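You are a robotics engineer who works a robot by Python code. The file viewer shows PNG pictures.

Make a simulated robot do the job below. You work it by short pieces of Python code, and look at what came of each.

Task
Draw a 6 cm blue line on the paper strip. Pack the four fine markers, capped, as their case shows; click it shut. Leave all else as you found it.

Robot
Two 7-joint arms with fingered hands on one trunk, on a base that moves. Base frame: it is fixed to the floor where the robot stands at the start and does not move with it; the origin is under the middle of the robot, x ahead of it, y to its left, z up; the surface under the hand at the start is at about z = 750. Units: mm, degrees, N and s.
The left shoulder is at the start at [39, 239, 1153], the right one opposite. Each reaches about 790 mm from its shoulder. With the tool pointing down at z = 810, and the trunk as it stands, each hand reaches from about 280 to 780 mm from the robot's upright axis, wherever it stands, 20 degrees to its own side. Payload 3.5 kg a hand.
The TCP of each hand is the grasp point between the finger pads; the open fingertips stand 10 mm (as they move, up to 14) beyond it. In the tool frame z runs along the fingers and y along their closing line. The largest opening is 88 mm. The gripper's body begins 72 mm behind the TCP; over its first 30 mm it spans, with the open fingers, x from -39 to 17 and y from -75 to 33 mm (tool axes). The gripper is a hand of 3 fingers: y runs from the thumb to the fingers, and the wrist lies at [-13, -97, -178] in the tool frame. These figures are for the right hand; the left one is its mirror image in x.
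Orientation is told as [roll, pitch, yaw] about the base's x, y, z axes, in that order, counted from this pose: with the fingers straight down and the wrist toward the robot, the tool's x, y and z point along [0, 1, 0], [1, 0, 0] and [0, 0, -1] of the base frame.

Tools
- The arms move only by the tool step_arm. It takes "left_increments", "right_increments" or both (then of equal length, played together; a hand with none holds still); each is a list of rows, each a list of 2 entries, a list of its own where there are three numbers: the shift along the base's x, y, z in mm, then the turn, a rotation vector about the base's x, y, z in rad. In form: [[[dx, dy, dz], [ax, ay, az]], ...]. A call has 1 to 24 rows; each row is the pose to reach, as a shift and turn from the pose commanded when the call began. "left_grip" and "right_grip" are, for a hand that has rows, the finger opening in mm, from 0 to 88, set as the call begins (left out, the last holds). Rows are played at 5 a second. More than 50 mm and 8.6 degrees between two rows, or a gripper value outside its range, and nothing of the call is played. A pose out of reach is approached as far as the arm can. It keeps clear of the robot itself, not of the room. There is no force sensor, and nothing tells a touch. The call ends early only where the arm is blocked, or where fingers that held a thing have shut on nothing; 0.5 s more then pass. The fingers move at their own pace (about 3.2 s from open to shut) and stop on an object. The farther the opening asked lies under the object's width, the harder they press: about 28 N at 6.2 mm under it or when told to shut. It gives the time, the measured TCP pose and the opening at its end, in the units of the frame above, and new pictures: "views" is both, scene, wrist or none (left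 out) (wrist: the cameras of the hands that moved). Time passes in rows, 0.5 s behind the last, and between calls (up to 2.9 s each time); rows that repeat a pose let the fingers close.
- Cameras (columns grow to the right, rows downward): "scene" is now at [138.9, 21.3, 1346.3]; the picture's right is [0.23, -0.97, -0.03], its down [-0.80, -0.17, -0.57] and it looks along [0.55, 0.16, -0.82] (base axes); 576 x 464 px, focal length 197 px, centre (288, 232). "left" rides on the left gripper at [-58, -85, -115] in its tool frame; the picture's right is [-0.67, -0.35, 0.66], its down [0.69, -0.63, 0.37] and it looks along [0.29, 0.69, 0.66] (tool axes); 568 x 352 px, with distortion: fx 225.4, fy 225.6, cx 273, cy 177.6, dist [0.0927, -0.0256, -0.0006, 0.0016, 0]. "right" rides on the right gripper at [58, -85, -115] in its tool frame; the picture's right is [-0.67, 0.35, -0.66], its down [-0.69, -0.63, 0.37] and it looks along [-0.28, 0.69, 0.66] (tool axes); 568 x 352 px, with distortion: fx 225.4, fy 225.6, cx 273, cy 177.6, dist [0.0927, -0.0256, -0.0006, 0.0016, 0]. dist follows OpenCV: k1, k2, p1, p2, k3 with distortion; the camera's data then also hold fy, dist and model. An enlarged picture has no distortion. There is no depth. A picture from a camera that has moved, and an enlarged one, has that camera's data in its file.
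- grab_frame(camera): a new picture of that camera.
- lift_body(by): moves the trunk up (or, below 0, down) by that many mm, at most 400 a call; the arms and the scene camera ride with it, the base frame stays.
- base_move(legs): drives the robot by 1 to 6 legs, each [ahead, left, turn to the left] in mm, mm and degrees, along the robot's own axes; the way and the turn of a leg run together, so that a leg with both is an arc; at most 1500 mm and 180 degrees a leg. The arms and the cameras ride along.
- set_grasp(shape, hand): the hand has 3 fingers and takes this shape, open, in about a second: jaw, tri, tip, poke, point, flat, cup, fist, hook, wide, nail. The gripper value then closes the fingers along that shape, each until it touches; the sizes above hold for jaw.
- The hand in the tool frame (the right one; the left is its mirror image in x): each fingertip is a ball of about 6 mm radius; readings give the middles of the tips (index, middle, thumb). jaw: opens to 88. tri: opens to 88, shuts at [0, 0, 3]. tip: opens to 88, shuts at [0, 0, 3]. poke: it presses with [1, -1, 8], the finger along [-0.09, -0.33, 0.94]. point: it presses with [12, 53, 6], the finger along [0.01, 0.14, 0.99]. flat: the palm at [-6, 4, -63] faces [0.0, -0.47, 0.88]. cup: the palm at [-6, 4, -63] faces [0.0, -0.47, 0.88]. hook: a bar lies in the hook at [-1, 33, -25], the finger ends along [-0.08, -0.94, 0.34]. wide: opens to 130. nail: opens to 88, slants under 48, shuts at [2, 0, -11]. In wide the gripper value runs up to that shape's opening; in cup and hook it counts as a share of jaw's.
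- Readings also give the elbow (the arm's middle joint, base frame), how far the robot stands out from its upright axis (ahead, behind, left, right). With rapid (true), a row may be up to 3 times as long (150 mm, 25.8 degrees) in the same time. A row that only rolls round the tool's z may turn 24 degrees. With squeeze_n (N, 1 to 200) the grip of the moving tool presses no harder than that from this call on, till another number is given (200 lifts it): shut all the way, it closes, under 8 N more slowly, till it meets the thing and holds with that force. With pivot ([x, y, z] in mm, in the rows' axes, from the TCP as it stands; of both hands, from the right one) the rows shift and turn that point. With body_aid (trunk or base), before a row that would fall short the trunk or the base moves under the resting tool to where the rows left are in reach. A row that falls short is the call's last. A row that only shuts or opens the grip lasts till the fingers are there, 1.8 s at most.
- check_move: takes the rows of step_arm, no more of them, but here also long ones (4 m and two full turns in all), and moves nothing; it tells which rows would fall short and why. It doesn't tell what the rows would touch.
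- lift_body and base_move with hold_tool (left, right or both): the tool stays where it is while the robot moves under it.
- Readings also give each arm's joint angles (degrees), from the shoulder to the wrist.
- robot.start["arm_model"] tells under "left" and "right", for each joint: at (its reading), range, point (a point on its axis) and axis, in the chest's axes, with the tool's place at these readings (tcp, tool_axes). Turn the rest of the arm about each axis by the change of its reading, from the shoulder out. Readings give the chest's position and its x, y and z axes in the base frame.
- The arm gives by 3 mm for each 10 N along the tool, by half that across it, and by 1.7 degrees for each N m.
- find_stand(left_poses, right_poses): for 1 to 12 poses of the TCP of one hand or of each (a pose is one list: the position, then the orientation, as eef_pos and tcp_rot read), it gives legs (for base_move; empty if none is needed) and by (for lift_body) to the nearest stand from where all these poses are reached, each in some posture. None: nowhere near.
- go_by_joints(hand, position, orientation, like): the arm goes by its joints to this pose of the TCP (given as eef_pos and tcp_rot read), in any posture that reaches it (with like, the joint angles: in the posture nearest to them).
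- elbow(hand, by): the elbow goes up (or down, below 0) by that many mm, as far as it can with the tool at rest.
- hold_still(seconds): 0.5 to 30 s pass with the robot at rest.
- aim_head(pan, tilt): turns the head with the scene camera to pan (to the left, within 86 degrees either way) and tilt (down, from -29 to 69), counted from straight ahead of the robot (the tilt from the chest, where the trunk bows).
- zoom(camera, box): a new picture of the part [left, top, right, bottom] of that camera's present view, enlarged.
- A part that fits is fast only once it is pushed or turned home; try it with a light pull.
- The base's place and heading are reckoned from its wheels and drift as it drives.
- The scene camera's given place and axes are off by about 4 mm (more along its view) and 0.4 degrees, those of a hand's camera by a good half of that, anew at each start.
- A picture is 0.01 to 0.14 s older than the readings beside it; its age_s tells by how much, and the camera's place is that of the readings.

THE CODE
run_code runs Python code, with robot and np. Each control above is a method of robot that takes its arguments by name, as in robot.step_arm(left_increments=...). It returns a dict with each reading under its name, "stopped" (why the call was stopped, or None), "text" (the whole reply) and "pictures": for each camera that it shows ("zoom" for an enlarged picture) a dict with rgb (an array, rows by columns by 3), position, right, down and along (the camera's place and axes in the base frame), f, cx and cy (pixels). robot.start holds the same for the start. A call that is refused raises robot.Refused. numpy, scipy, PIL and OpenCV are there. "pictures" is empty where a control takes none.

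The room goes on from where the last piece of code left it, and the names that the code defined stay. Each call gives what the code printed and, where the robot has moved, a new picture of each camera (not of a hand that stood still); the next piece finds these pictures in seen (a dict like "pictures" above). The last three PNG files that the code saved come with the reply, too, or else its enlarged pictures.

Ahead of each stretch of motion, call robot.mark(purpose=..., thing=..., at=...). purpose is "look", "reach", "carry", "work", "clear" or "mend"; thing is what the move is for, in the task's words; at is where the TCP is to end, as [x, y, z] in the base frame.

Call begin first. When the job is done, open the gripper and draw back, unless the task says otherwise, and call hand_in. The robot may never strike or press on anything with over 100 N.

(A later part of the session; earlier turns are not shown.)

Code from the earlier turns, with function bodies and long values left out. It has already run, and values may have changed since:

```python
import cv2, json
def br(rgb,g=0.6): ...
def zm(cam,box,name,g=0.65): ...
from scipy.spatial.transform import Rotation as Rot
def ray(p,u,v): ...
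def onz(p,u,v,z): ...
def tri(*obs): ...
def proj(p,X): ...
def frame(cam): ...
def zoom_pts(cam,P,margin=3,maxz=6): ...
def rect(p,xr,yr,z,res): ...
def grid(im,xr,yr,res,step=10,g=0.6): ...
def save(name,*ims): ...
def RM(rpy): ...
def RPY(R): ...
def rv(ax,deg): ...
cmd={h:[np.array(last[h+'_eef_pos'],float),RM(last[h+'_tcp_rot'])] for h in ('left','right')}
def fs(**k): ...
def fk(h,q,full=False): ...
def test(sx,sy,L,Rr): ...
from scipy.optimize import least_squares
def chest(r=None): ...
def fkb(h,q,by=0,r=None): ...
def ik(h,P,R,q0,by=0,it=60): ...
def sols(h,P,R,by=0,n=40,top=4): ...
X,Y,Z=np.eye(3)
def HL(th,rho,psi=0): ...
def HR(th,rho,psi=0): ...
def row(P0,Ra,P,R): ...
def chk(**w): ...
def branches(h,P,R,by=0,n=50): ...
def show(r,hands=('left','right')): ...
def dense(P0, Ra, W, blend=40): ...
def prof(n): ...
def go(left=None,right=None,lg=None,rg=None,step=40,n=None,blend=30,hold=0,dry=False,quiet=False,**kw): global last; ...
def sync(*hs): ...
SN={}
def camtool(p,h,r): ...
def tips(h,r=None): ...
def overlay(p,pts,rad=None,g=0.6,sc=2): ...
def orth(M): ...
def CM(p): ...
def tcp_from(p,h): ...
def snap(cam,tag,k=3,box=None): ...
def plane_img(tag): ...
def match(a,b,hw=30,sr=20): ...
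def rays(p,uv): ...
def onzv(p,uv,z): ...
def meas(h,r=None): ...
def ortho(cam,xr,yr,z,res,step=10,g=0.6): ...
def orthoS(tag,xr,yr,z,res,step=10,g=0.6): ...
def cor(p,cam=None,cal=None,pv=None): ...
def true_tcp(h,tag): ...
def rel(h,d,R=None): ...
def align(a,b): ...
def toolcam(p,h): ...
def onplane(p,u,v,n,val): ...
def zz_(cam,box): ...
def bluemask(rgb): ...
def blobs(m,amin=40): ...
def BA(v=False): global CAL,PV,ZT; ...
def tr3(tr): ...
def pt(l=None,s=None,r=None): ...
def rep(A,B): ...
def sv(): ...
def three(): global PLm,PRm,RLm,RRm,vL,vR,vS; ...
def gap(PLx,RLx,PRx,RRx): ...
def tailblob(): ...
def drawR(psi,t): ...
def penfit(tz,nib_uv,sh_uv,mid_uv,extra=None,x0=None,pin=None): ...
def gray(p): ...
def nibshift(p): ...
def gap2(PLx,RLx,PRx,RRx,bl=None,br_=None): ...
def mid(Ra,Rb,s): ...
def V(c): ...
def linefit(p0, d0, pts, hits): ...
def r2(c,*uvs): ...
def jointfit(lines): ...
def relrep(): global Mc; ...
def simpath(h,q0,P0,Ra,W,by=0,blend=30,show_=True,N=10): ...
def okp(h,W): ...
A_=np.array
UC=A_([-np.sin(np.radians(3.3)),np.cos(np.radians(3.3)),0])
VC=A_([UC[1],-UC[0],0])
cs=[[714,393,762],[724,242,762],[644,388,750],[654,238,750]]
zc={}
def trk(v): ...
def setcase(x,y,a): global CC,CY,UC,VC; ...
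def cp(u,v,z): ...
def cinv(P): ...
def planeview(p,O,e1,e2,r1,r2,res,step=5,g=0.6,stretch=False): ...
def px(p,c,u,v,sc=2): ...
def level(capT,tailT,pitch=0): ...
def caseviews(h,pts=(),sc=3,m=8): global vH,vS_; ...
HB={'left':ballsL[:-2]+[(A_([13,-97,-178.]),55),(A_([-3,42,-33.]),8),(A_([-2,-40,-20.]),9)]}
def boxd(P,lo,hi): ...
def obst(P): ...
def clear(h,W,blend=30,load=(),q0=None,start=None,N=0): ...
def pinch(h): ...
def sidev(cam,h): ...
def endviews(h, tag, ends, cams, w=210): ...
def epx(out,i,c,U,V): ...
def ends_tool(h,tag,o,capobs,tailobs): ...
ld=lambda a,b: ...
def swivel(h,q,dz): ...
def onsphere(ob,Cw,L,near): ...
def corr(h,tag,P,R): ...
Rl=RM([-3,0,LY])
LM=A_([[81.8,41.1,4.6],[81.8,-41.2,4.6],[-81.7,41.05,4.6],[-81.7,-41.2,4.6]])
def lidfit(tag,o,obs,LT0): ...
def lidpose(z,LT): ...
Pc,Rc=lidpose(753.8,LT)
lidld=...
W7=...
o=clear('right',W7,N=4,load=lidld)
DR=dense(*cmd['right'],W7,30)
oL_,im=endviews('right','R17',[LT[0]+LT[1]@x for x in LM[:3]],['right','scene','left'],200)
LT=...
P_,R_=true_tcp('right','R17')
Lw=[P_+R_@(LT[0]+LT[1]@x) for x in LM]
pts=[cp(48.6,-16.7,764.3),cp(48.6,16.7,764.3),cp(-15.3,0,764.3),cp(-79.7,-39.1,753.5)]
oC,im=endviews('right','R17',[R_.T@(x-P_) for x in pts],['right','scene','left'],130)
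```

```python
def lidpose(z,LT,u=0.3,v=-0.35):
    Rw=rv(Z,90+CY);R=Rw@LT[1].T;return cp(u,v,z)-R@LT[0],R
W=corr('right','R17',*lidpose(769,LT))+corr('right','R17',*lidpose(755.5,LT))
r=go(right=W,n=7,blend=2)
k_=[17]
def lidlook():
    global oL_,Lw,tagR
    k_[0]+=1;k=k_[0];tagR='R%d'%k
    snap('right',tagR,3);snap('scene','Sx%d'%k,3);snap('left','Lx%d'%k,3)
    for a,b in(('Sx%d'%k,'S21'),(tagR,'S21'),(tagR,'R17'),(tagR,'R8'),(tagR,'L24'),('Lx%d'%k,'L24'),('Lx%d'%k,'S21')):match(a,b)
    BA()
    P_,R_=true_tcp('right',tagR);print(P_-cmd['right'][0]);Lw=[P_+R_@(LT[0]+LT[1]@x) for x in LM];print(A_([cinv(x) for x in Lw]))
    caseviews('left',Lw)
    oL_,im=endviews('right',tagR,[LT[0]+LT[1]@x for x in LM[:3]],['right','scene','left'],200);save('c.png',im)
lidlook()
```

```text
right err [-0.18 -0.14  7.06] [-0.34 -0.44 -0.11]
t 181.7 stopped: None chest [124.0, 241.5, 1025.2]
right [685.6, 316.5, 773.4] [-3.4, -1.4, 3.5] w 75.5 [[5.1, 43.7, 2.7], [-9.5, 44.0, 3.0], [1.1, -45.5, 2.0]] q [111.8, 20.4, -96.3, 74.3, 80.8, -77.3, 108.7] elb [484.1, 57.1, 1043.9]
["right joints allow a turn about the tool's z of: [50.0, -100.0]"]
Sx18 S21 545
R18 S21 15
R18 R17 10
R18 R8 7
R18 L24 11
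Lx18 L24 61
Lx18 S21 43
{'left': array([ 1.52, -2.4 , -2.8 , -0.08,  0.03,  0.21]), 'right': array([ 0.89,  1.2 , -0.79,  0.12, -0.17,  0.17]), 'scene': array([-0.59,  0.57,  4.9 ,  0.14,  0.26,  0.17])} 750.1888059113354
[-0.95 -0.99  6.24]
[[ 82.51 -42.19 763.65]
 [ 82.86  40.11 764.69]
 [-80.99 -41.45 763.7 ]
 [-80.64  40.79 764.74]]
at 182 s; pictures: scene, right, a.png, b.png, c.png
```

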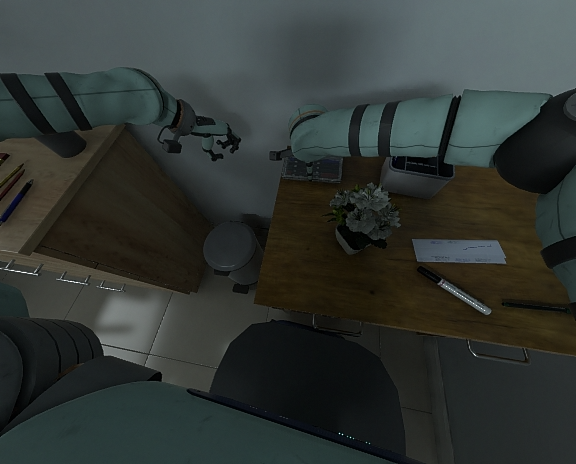

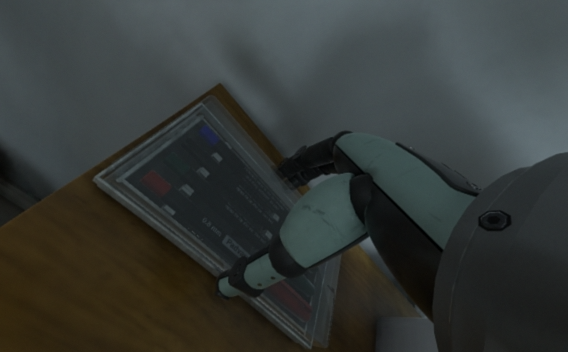

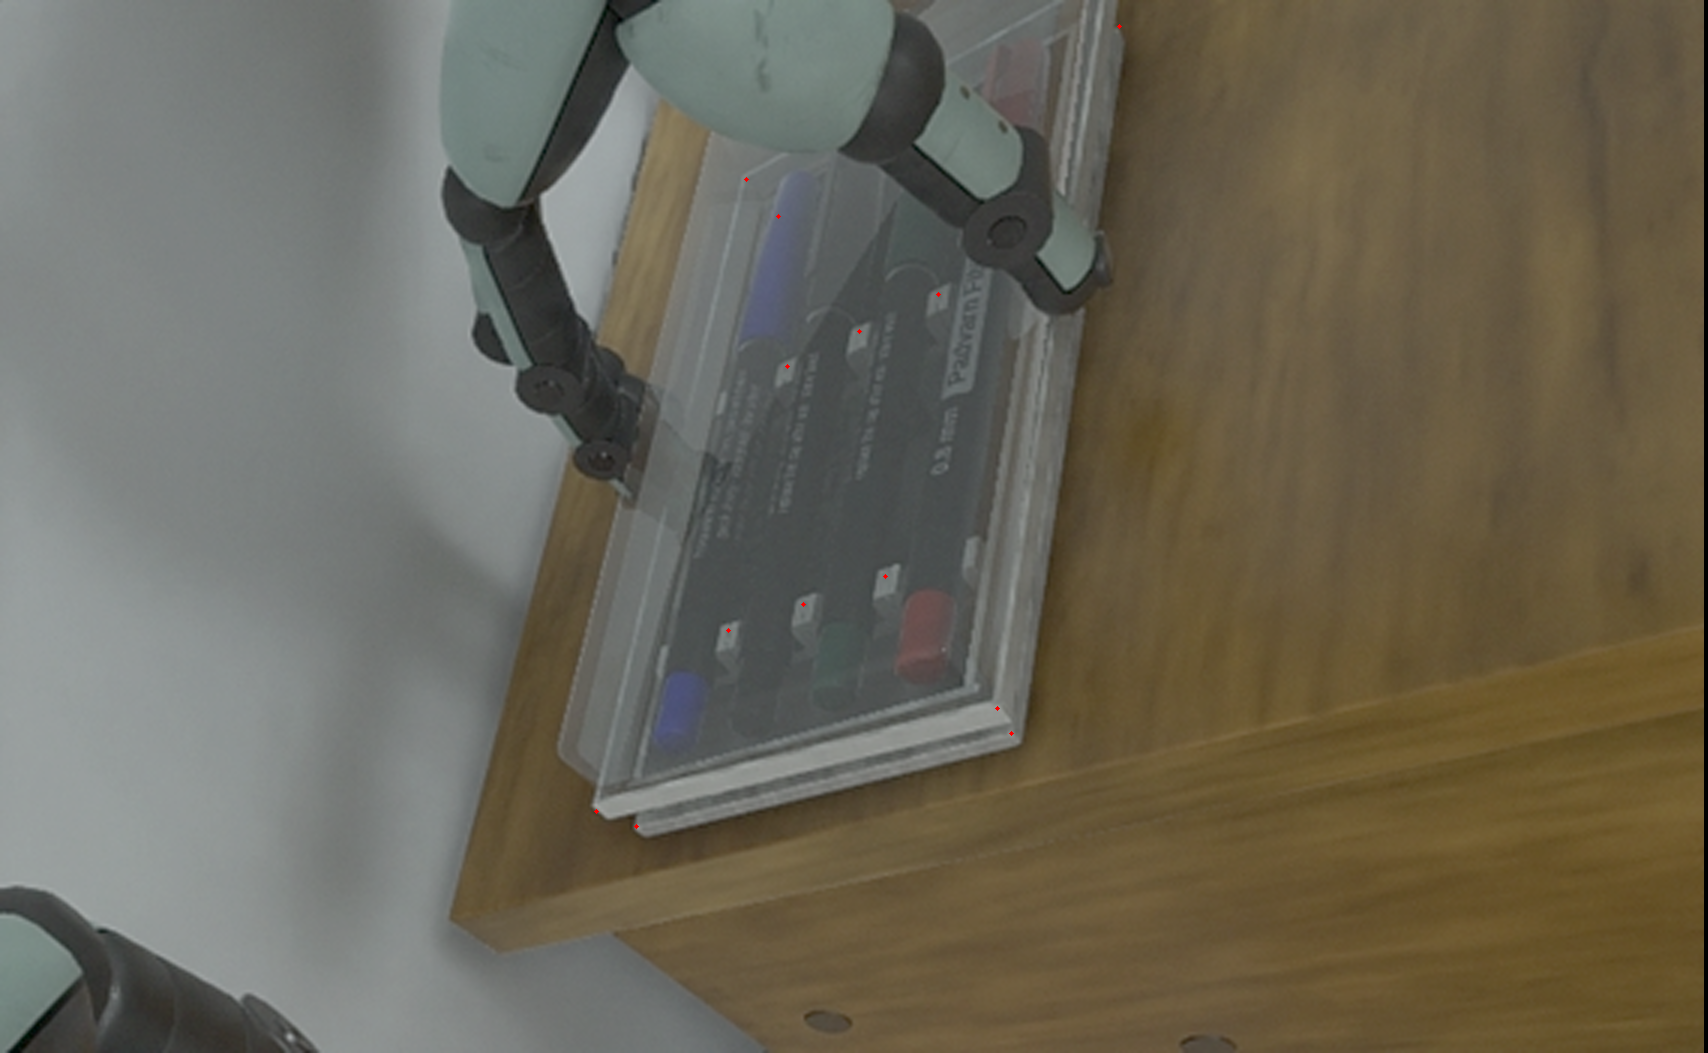

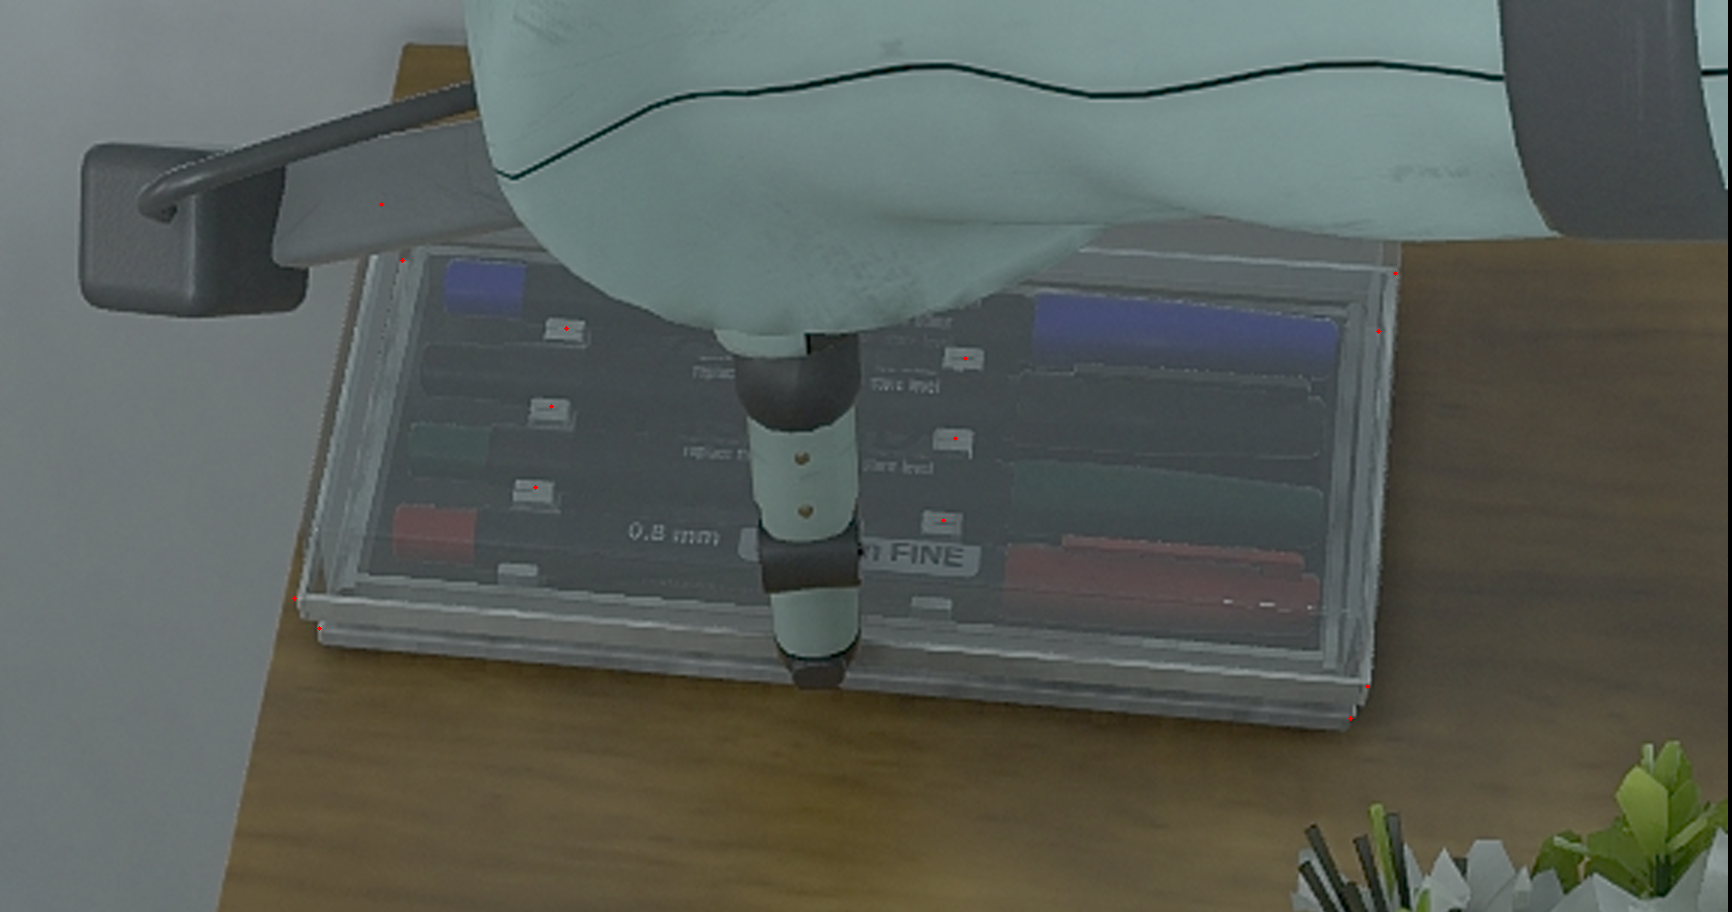

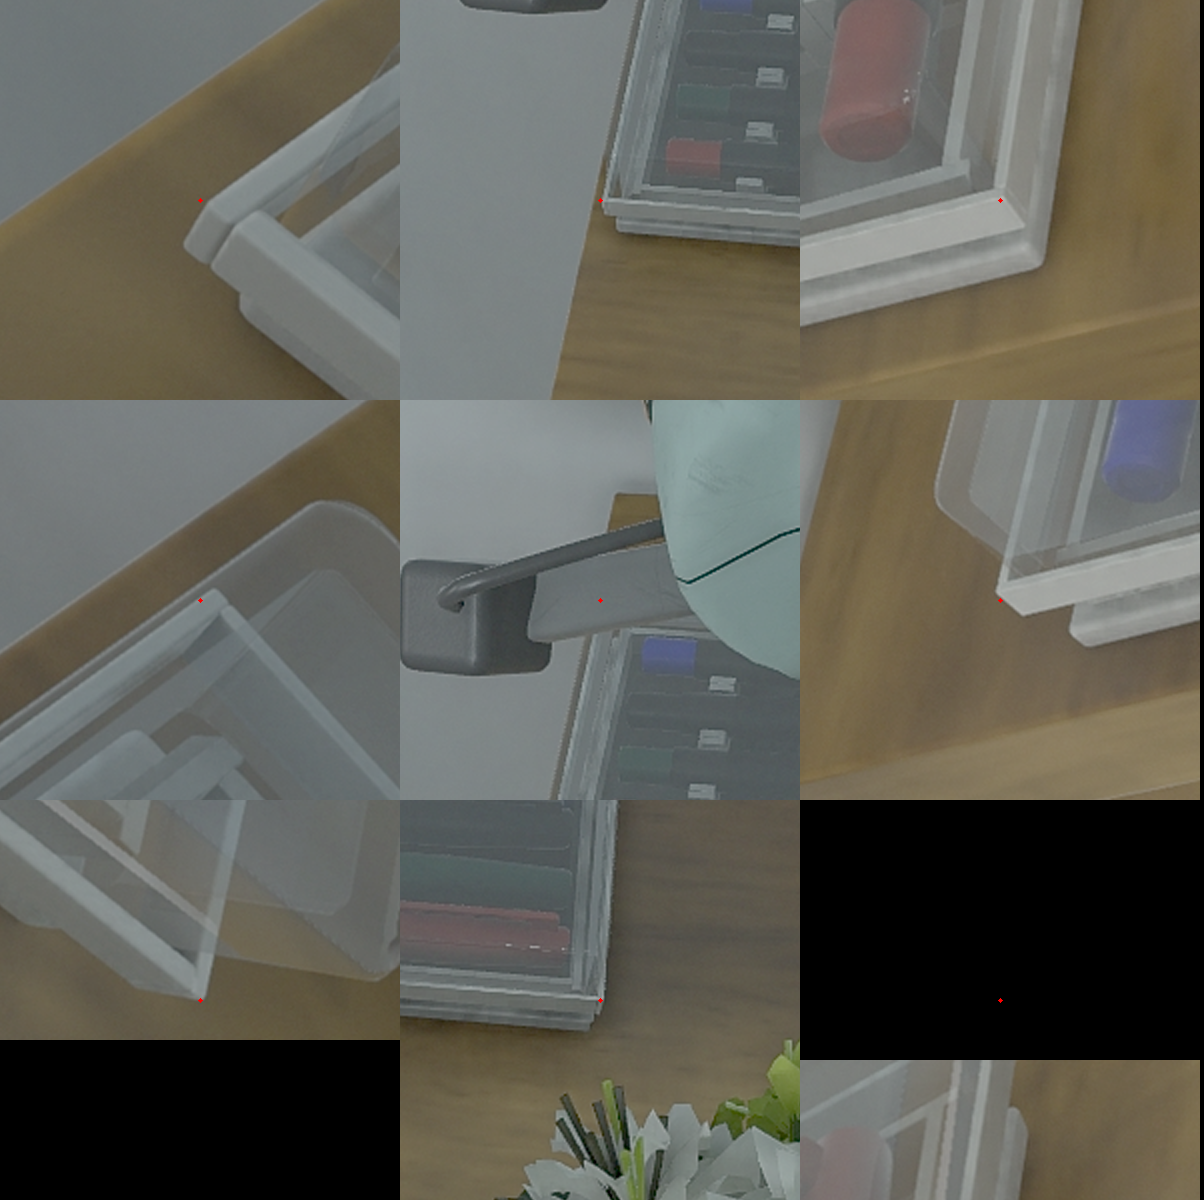

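```python
LT=lidfit(tagR,oL_,{0:dict(right=(210,201),scene=(604,198),left=(1003,192)),1:dict(right=(215,589),left=(997,591)),2:dict(right=(203,1000),scene=(603,997))},LT)
P_,R_=true_tcp('right',tagR);Lw=[P_+R_@(LT[0]+LT[1]@x) for x in LM];print(A_([cinv(x) for x in Lw]),cinv(P_+R_@LT[0]))
p=cor(zoom_pts('left',[cp(80,v,z) for v in(-44,44) for z in (750,780)],2),'left')
save('a.png',planeview(p,cp(81,0,0),-VC,A_([0,0,1.]),(-48,48),(744,790),0.06,stretch=True))
p=cor(SN['L24']);p=cor(zc['L24'],'left')
save('b.png',planeview(p,cp(76,0,0),-VC,A_([0,0,1.]),(-48,48),(740,775),0.06,stretch=True))
```

```text
shift [-0.28  0.1  -0.73] turn [-0.58  0.3  -0.1 ] res 1.51 in tool [-0.23 -0.11 13.16]
[[ 82.15 -42.35 764.41]
 [ 82.69  39.93 766.27]
 [-81.35 -41.2  763.62]
 [-80.8   41.03 765.48]] [  0.65  -0.61 760.34]
at 182 s; pictures: a.png, b.png
```

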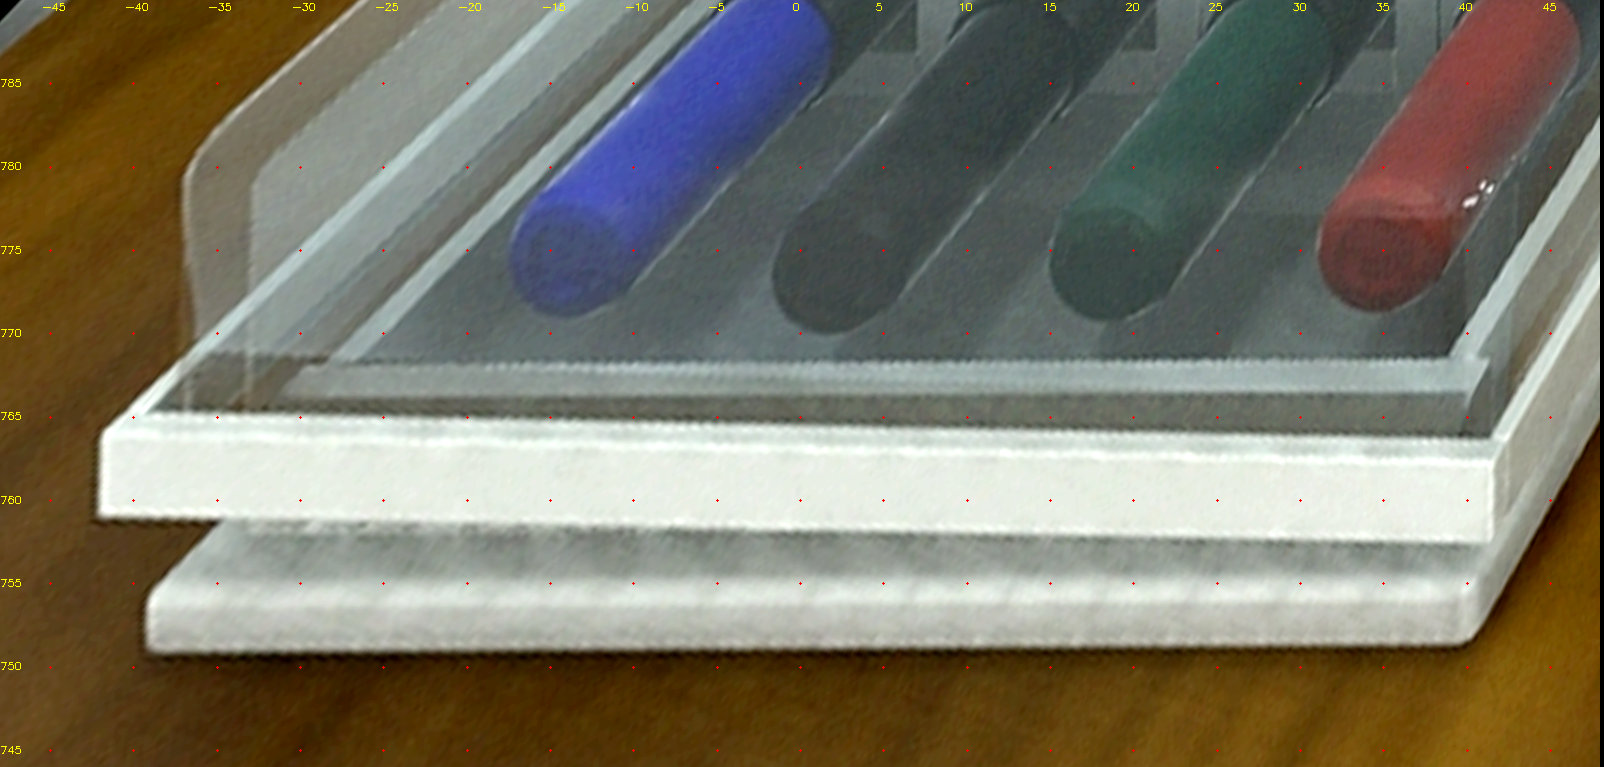

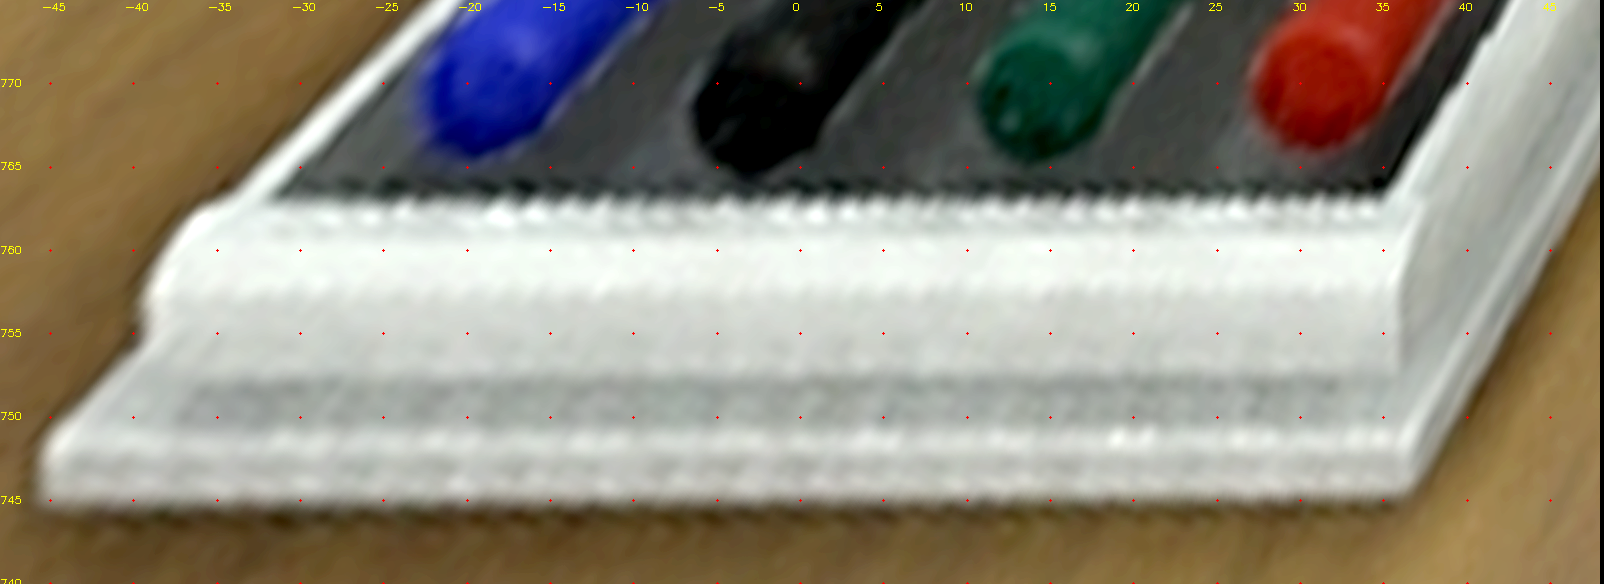

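```python
robot.mark(purpose='work',thing='lid of the case: click it shut',at=cp(0,0,767).round().tolist())
Rn=rv(Z,-0.4)@cmd['right'][1]
r=go(right=[(cmd['right'][0]+[0.6,-0.3,-1],Rn),(cmd['right'][0]+[0.6,-0.3,-7],Rn)],n=5,blend=0,squeeze_n=20)
lidlook()
def endface(name='b.png'):
    p=cor(zoom_pts('left',[cp(80,v,z) for v in(-44,44) for z in (750,780)],2),'left')
    a=planeview(p,cp(81,0,0),-VC,A_([0,0,1.]),(-48,48),(744,785),0.06,stretch=True)
    p=cor(zoom_pts('scene',[cp(u,-40,z) for u in(-85,85) for z in (750,780)],2),'scene')
    b=planeview(p,cp(0,-40.5,0),-UC,A_([0,0,1.]),(-88,88),(742,785),0.11,stretch=True)
    w=min(a.shape[1],b.shape[1]);save(name,np.vstack([a[:,:w],b[:,:w]]))
endface()
```

```text
right err [-0.55  0.63 10.8 ] [ 0.18 -1.1  -0.23]
t 183.0 stopped: None chest [121.6, 241.6, 1025.9]
right [685.7, 317.1, 770.9] [-2.9, -2.1, 3.2] w 73.6 [[4.0, 43.6, 3.5], [-8.6, 43.9, 2.9], [-1.1, -45.1, 1.9]] q [111.3, 20.3, -96.4, 74.1, 79.5, -76.8, 109.6] elb [485.1, 53.4, 1042.3]
["right joints allow a turn about the tool's z of: [50.0, -100.0]"]
Sx19 S21 553
R19 S21 10
R19 R17 7
R19 R8 6
R19 L24 8
Lx19 L24 62
Lx19 S21 44
{'left': array([ 1.52, -2.4 , -2.8 , -0.08,  0.03,  0.2 ]), 'right': array([ 0.9 ,  1.24, -0.78,  0.12, -0.17,  0.16]), 'scene': array([-0.59,  0.58,  4.89,  0.14,  0.26,  0.16])} 750.1805226446447
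[-0.72 -0.23 10.82]
[[ 82.87 -40.85 761.91]
 [ 82.87  41.4  764.83]
 [-80.62 -40.75 760.2 ]
 [-80.62  41.45 763.12]]
at 183 s; pictures: scene, a.png, c.png, b.png
```

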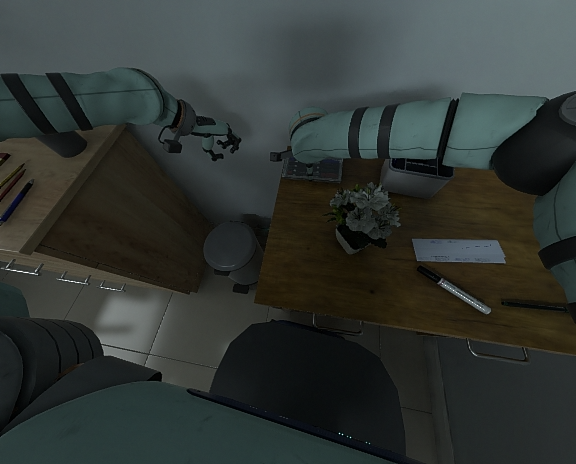

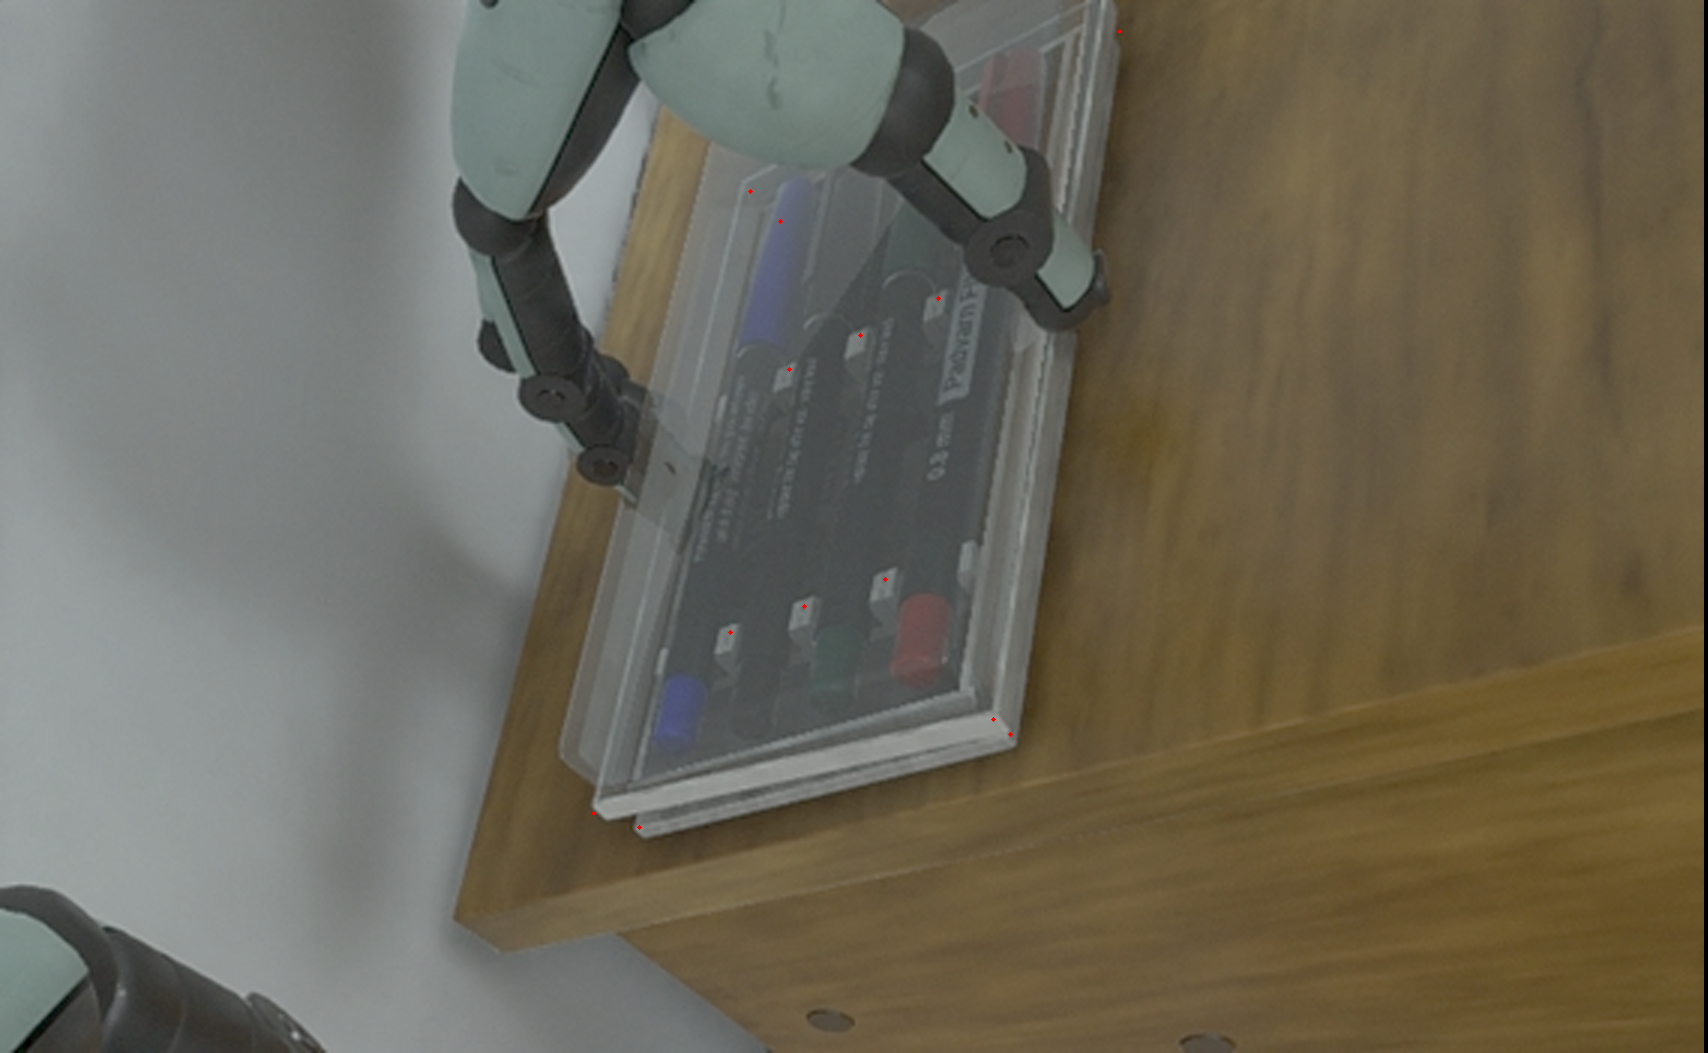

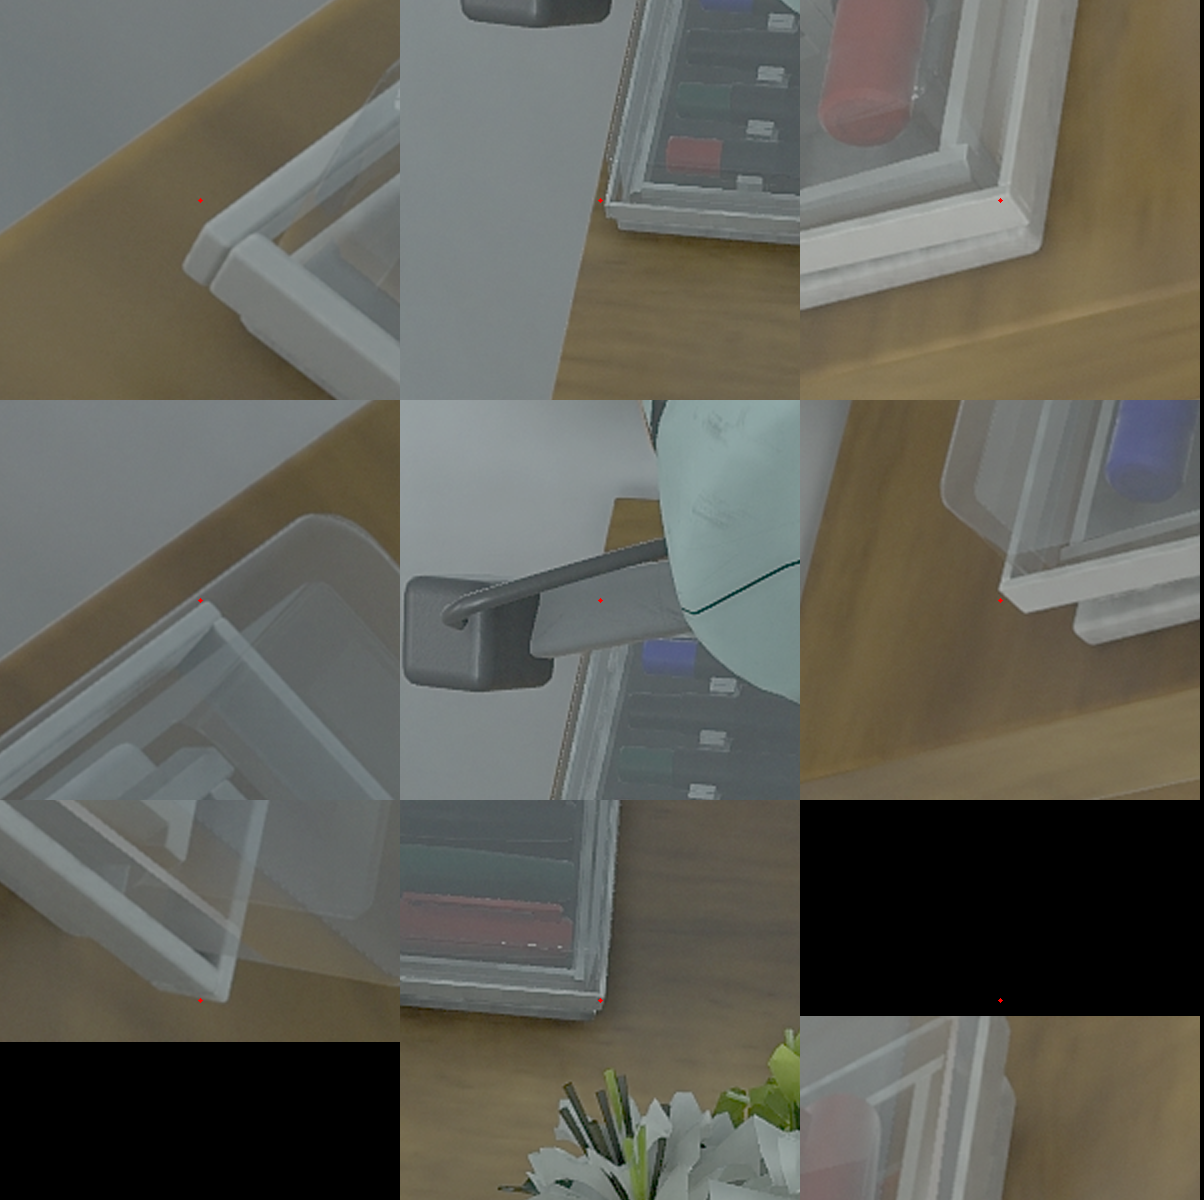

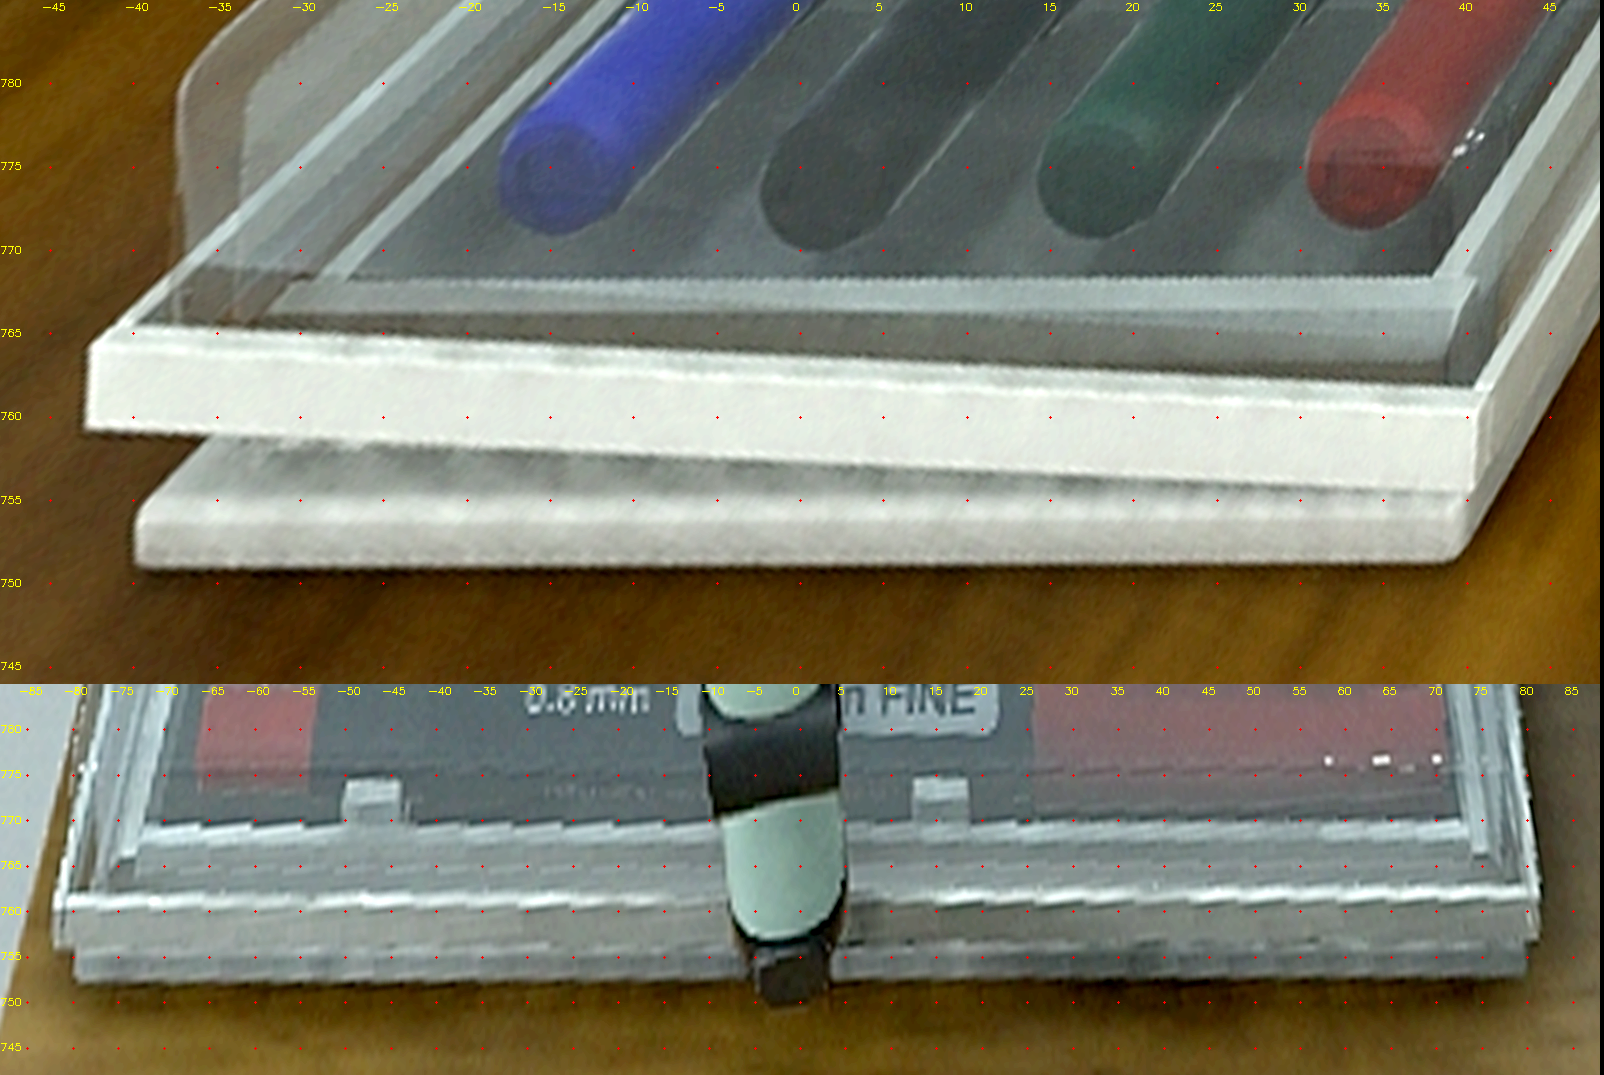

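```python
LT2=lidfit(tagR,oL_,{0:dict(right=(209,225),scene=(606,203),left=(1007,193)),1:dict(right=(206,601),left=(1000,589)),2:dict(right=(226,1001),scene=(604,995))},LT)
P_,R_=true_tcp('right',tagR);Lw=[P_+R_@(LT2[0]+LT2[1]@x) for x in LM];print(A_([cinv(x) for x in Lw]),cinv(P_+R_@LT2[0]))
def avgzoom(cam,pts,n=6):
    zs=[zoom_pts(cam,pts,2) for _ in range(n)];z=dict(zs[0]);z['rgb']=np.mean([q['rgb'] for q in zs],0).astype(np.uint8);return cor(z,cam)
ims=[]
for cam,u,v in(('right',76,36),('left',76,36),('scene',-76,36)):
    p=avgzoom(cam,[cp(u,v,761)]);print(cam,cinv(p['position']))
    ims.append(planeview(p,cp(0,0,760.4),-UC,VC,(-u-14,-u+14),(v-14,v+18),0.05,step=2,stretch=True))
save('a.png',*ims)
ims=[]
for cam,u,v in(('right',76,-36),('left',76,-36),('right',-76,-36)):
    p=avgzoom(cam,[cp(u,v,761)])
    ims.append(planeview(p,cp(0,0,760.4),-UC,VC,(-u-14,-u+14),(v-14,v+18),0.05,step=2,stretch=True))
save('b.png',*ims)
```

```text
shift [-0.66  0.04 -0.94] turn [-0.57 -0.35 -0.34] res 0.77 in tool [-0.9  -0.07 12.22]
[[ 82.02 -41.39 761.97]
 [ 82.55  40.82 765.67]
 [-81.47 -40.27 761.31]
 [-80.95  41.9  765.02]] [  0.51   0.41 758.89]
right [ 65.39 -90.12 880.37]
left [ 234.15 -152.92  945.65]
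scene [ -26.95 -408.85 1191.84]
at 183 s; pictures: a.png, b.png
```

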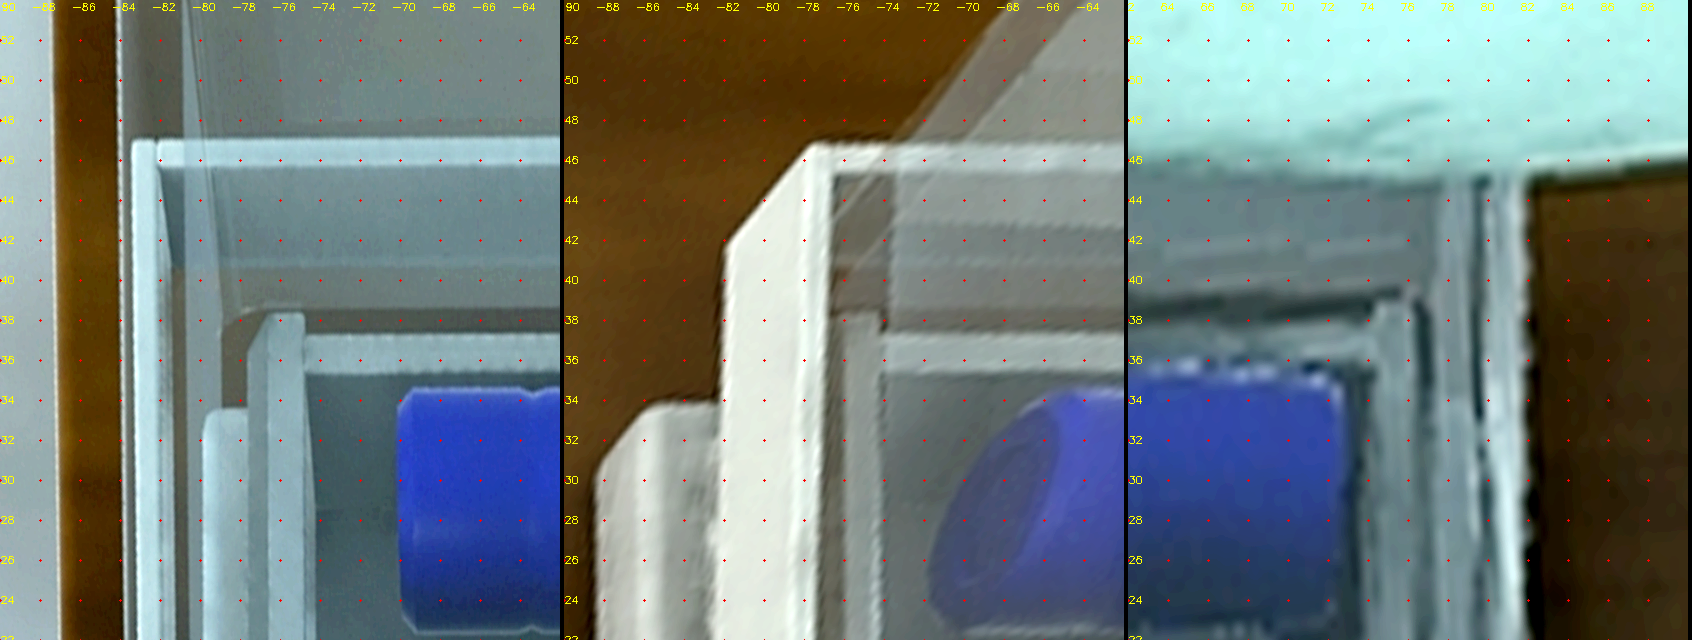

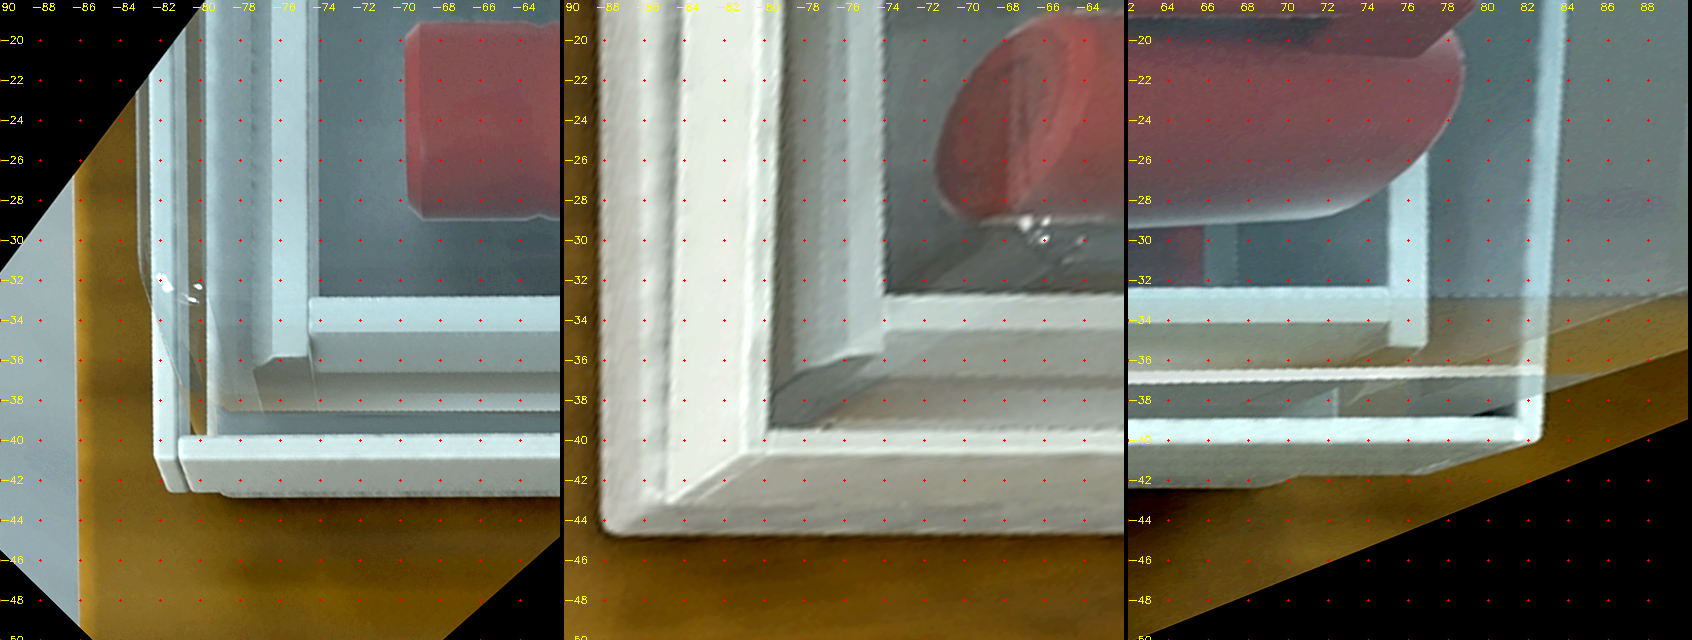

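```python
robot.mark(purpose='mend',thing='lid of the case: its far edge caught on the tray wall',at=cp(0,1,767).round().tolist())
LT=LT2
Rn=rv(UC,-1.8)@cmd['right'][1]
r=go(right=[(cmd['right'][0]+[0,0,9.5],Rn),(cmd['right'][0]+A_([0,0,9.5])+0.9*VC,Rn)],n=4,blend=0)
lidlook()
def corners(name='b.png'):
    rows=[]
    for S_ in ((('right',76,36),('left',76,36),('scene',-76,36)),(('right',76,-36),('left',76,-36),('right',-76,-36))):
        ims=[]
        for cam,u,v in S_:
            p=avgzoom(cam,[cp(u,v,761)])
            ims.append(planeview(p,cp(0,0,760.4),-UC,VC,(-u-14,-u+14),(v-10,v+16),0.05,step=2,stretch=True))
        rows.append(np.hstack(ims))
    save(name,np.vstack(rows))
endface('a.png');corners()
```

```text
right err [-2.85 -1.48  2.44] [-0.08  0.15 -0.27]
t 185.0 stopped: None chest [125.0, 243.4, 1025.0]
right [687.1, 316.1, 771.1] [-3.1, -2.6, 3.1] w 74.0 [[4.4, 43.0, 2.8], [-8.6, 44.1, 3.1], [1.3, -44.8, 2.8]] q [111.6, 20.6, -96.5, 75.2, 79.0, -77.5, 110.9] elb [483.5, 49.5, 1045.5]
["right joints allow a turn about the tool's z of: [50.0, -100.0]"]
Sx20 S21 557
R20 S21 11
R20 R17 8
R20 R8 4
R20 L24 9
Lx20 L24 58
Lx20 S21 43
{'left': array([ 1.59, -2.43, -2.73, -0.09,  0.02,  0.2 ]), 'right': array([ 0.87,  1.19, -0.71,  0.14, -0.17,  0.16]), 'scene': array([-0.59,  0.67,  4.93,  0.14,  0.26,  0.15])} 750.1236808061581
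[-0.86 -0.87  2.64]
[[ 81.44 -40.46 762.76]
 [ 81.85  41.71 767.35]
 [-82.06 -39.55 762.29]
 [-81.64  42.57 766.88]]
at 185 s; pictures: scene, c.png, a.png, b.png
```

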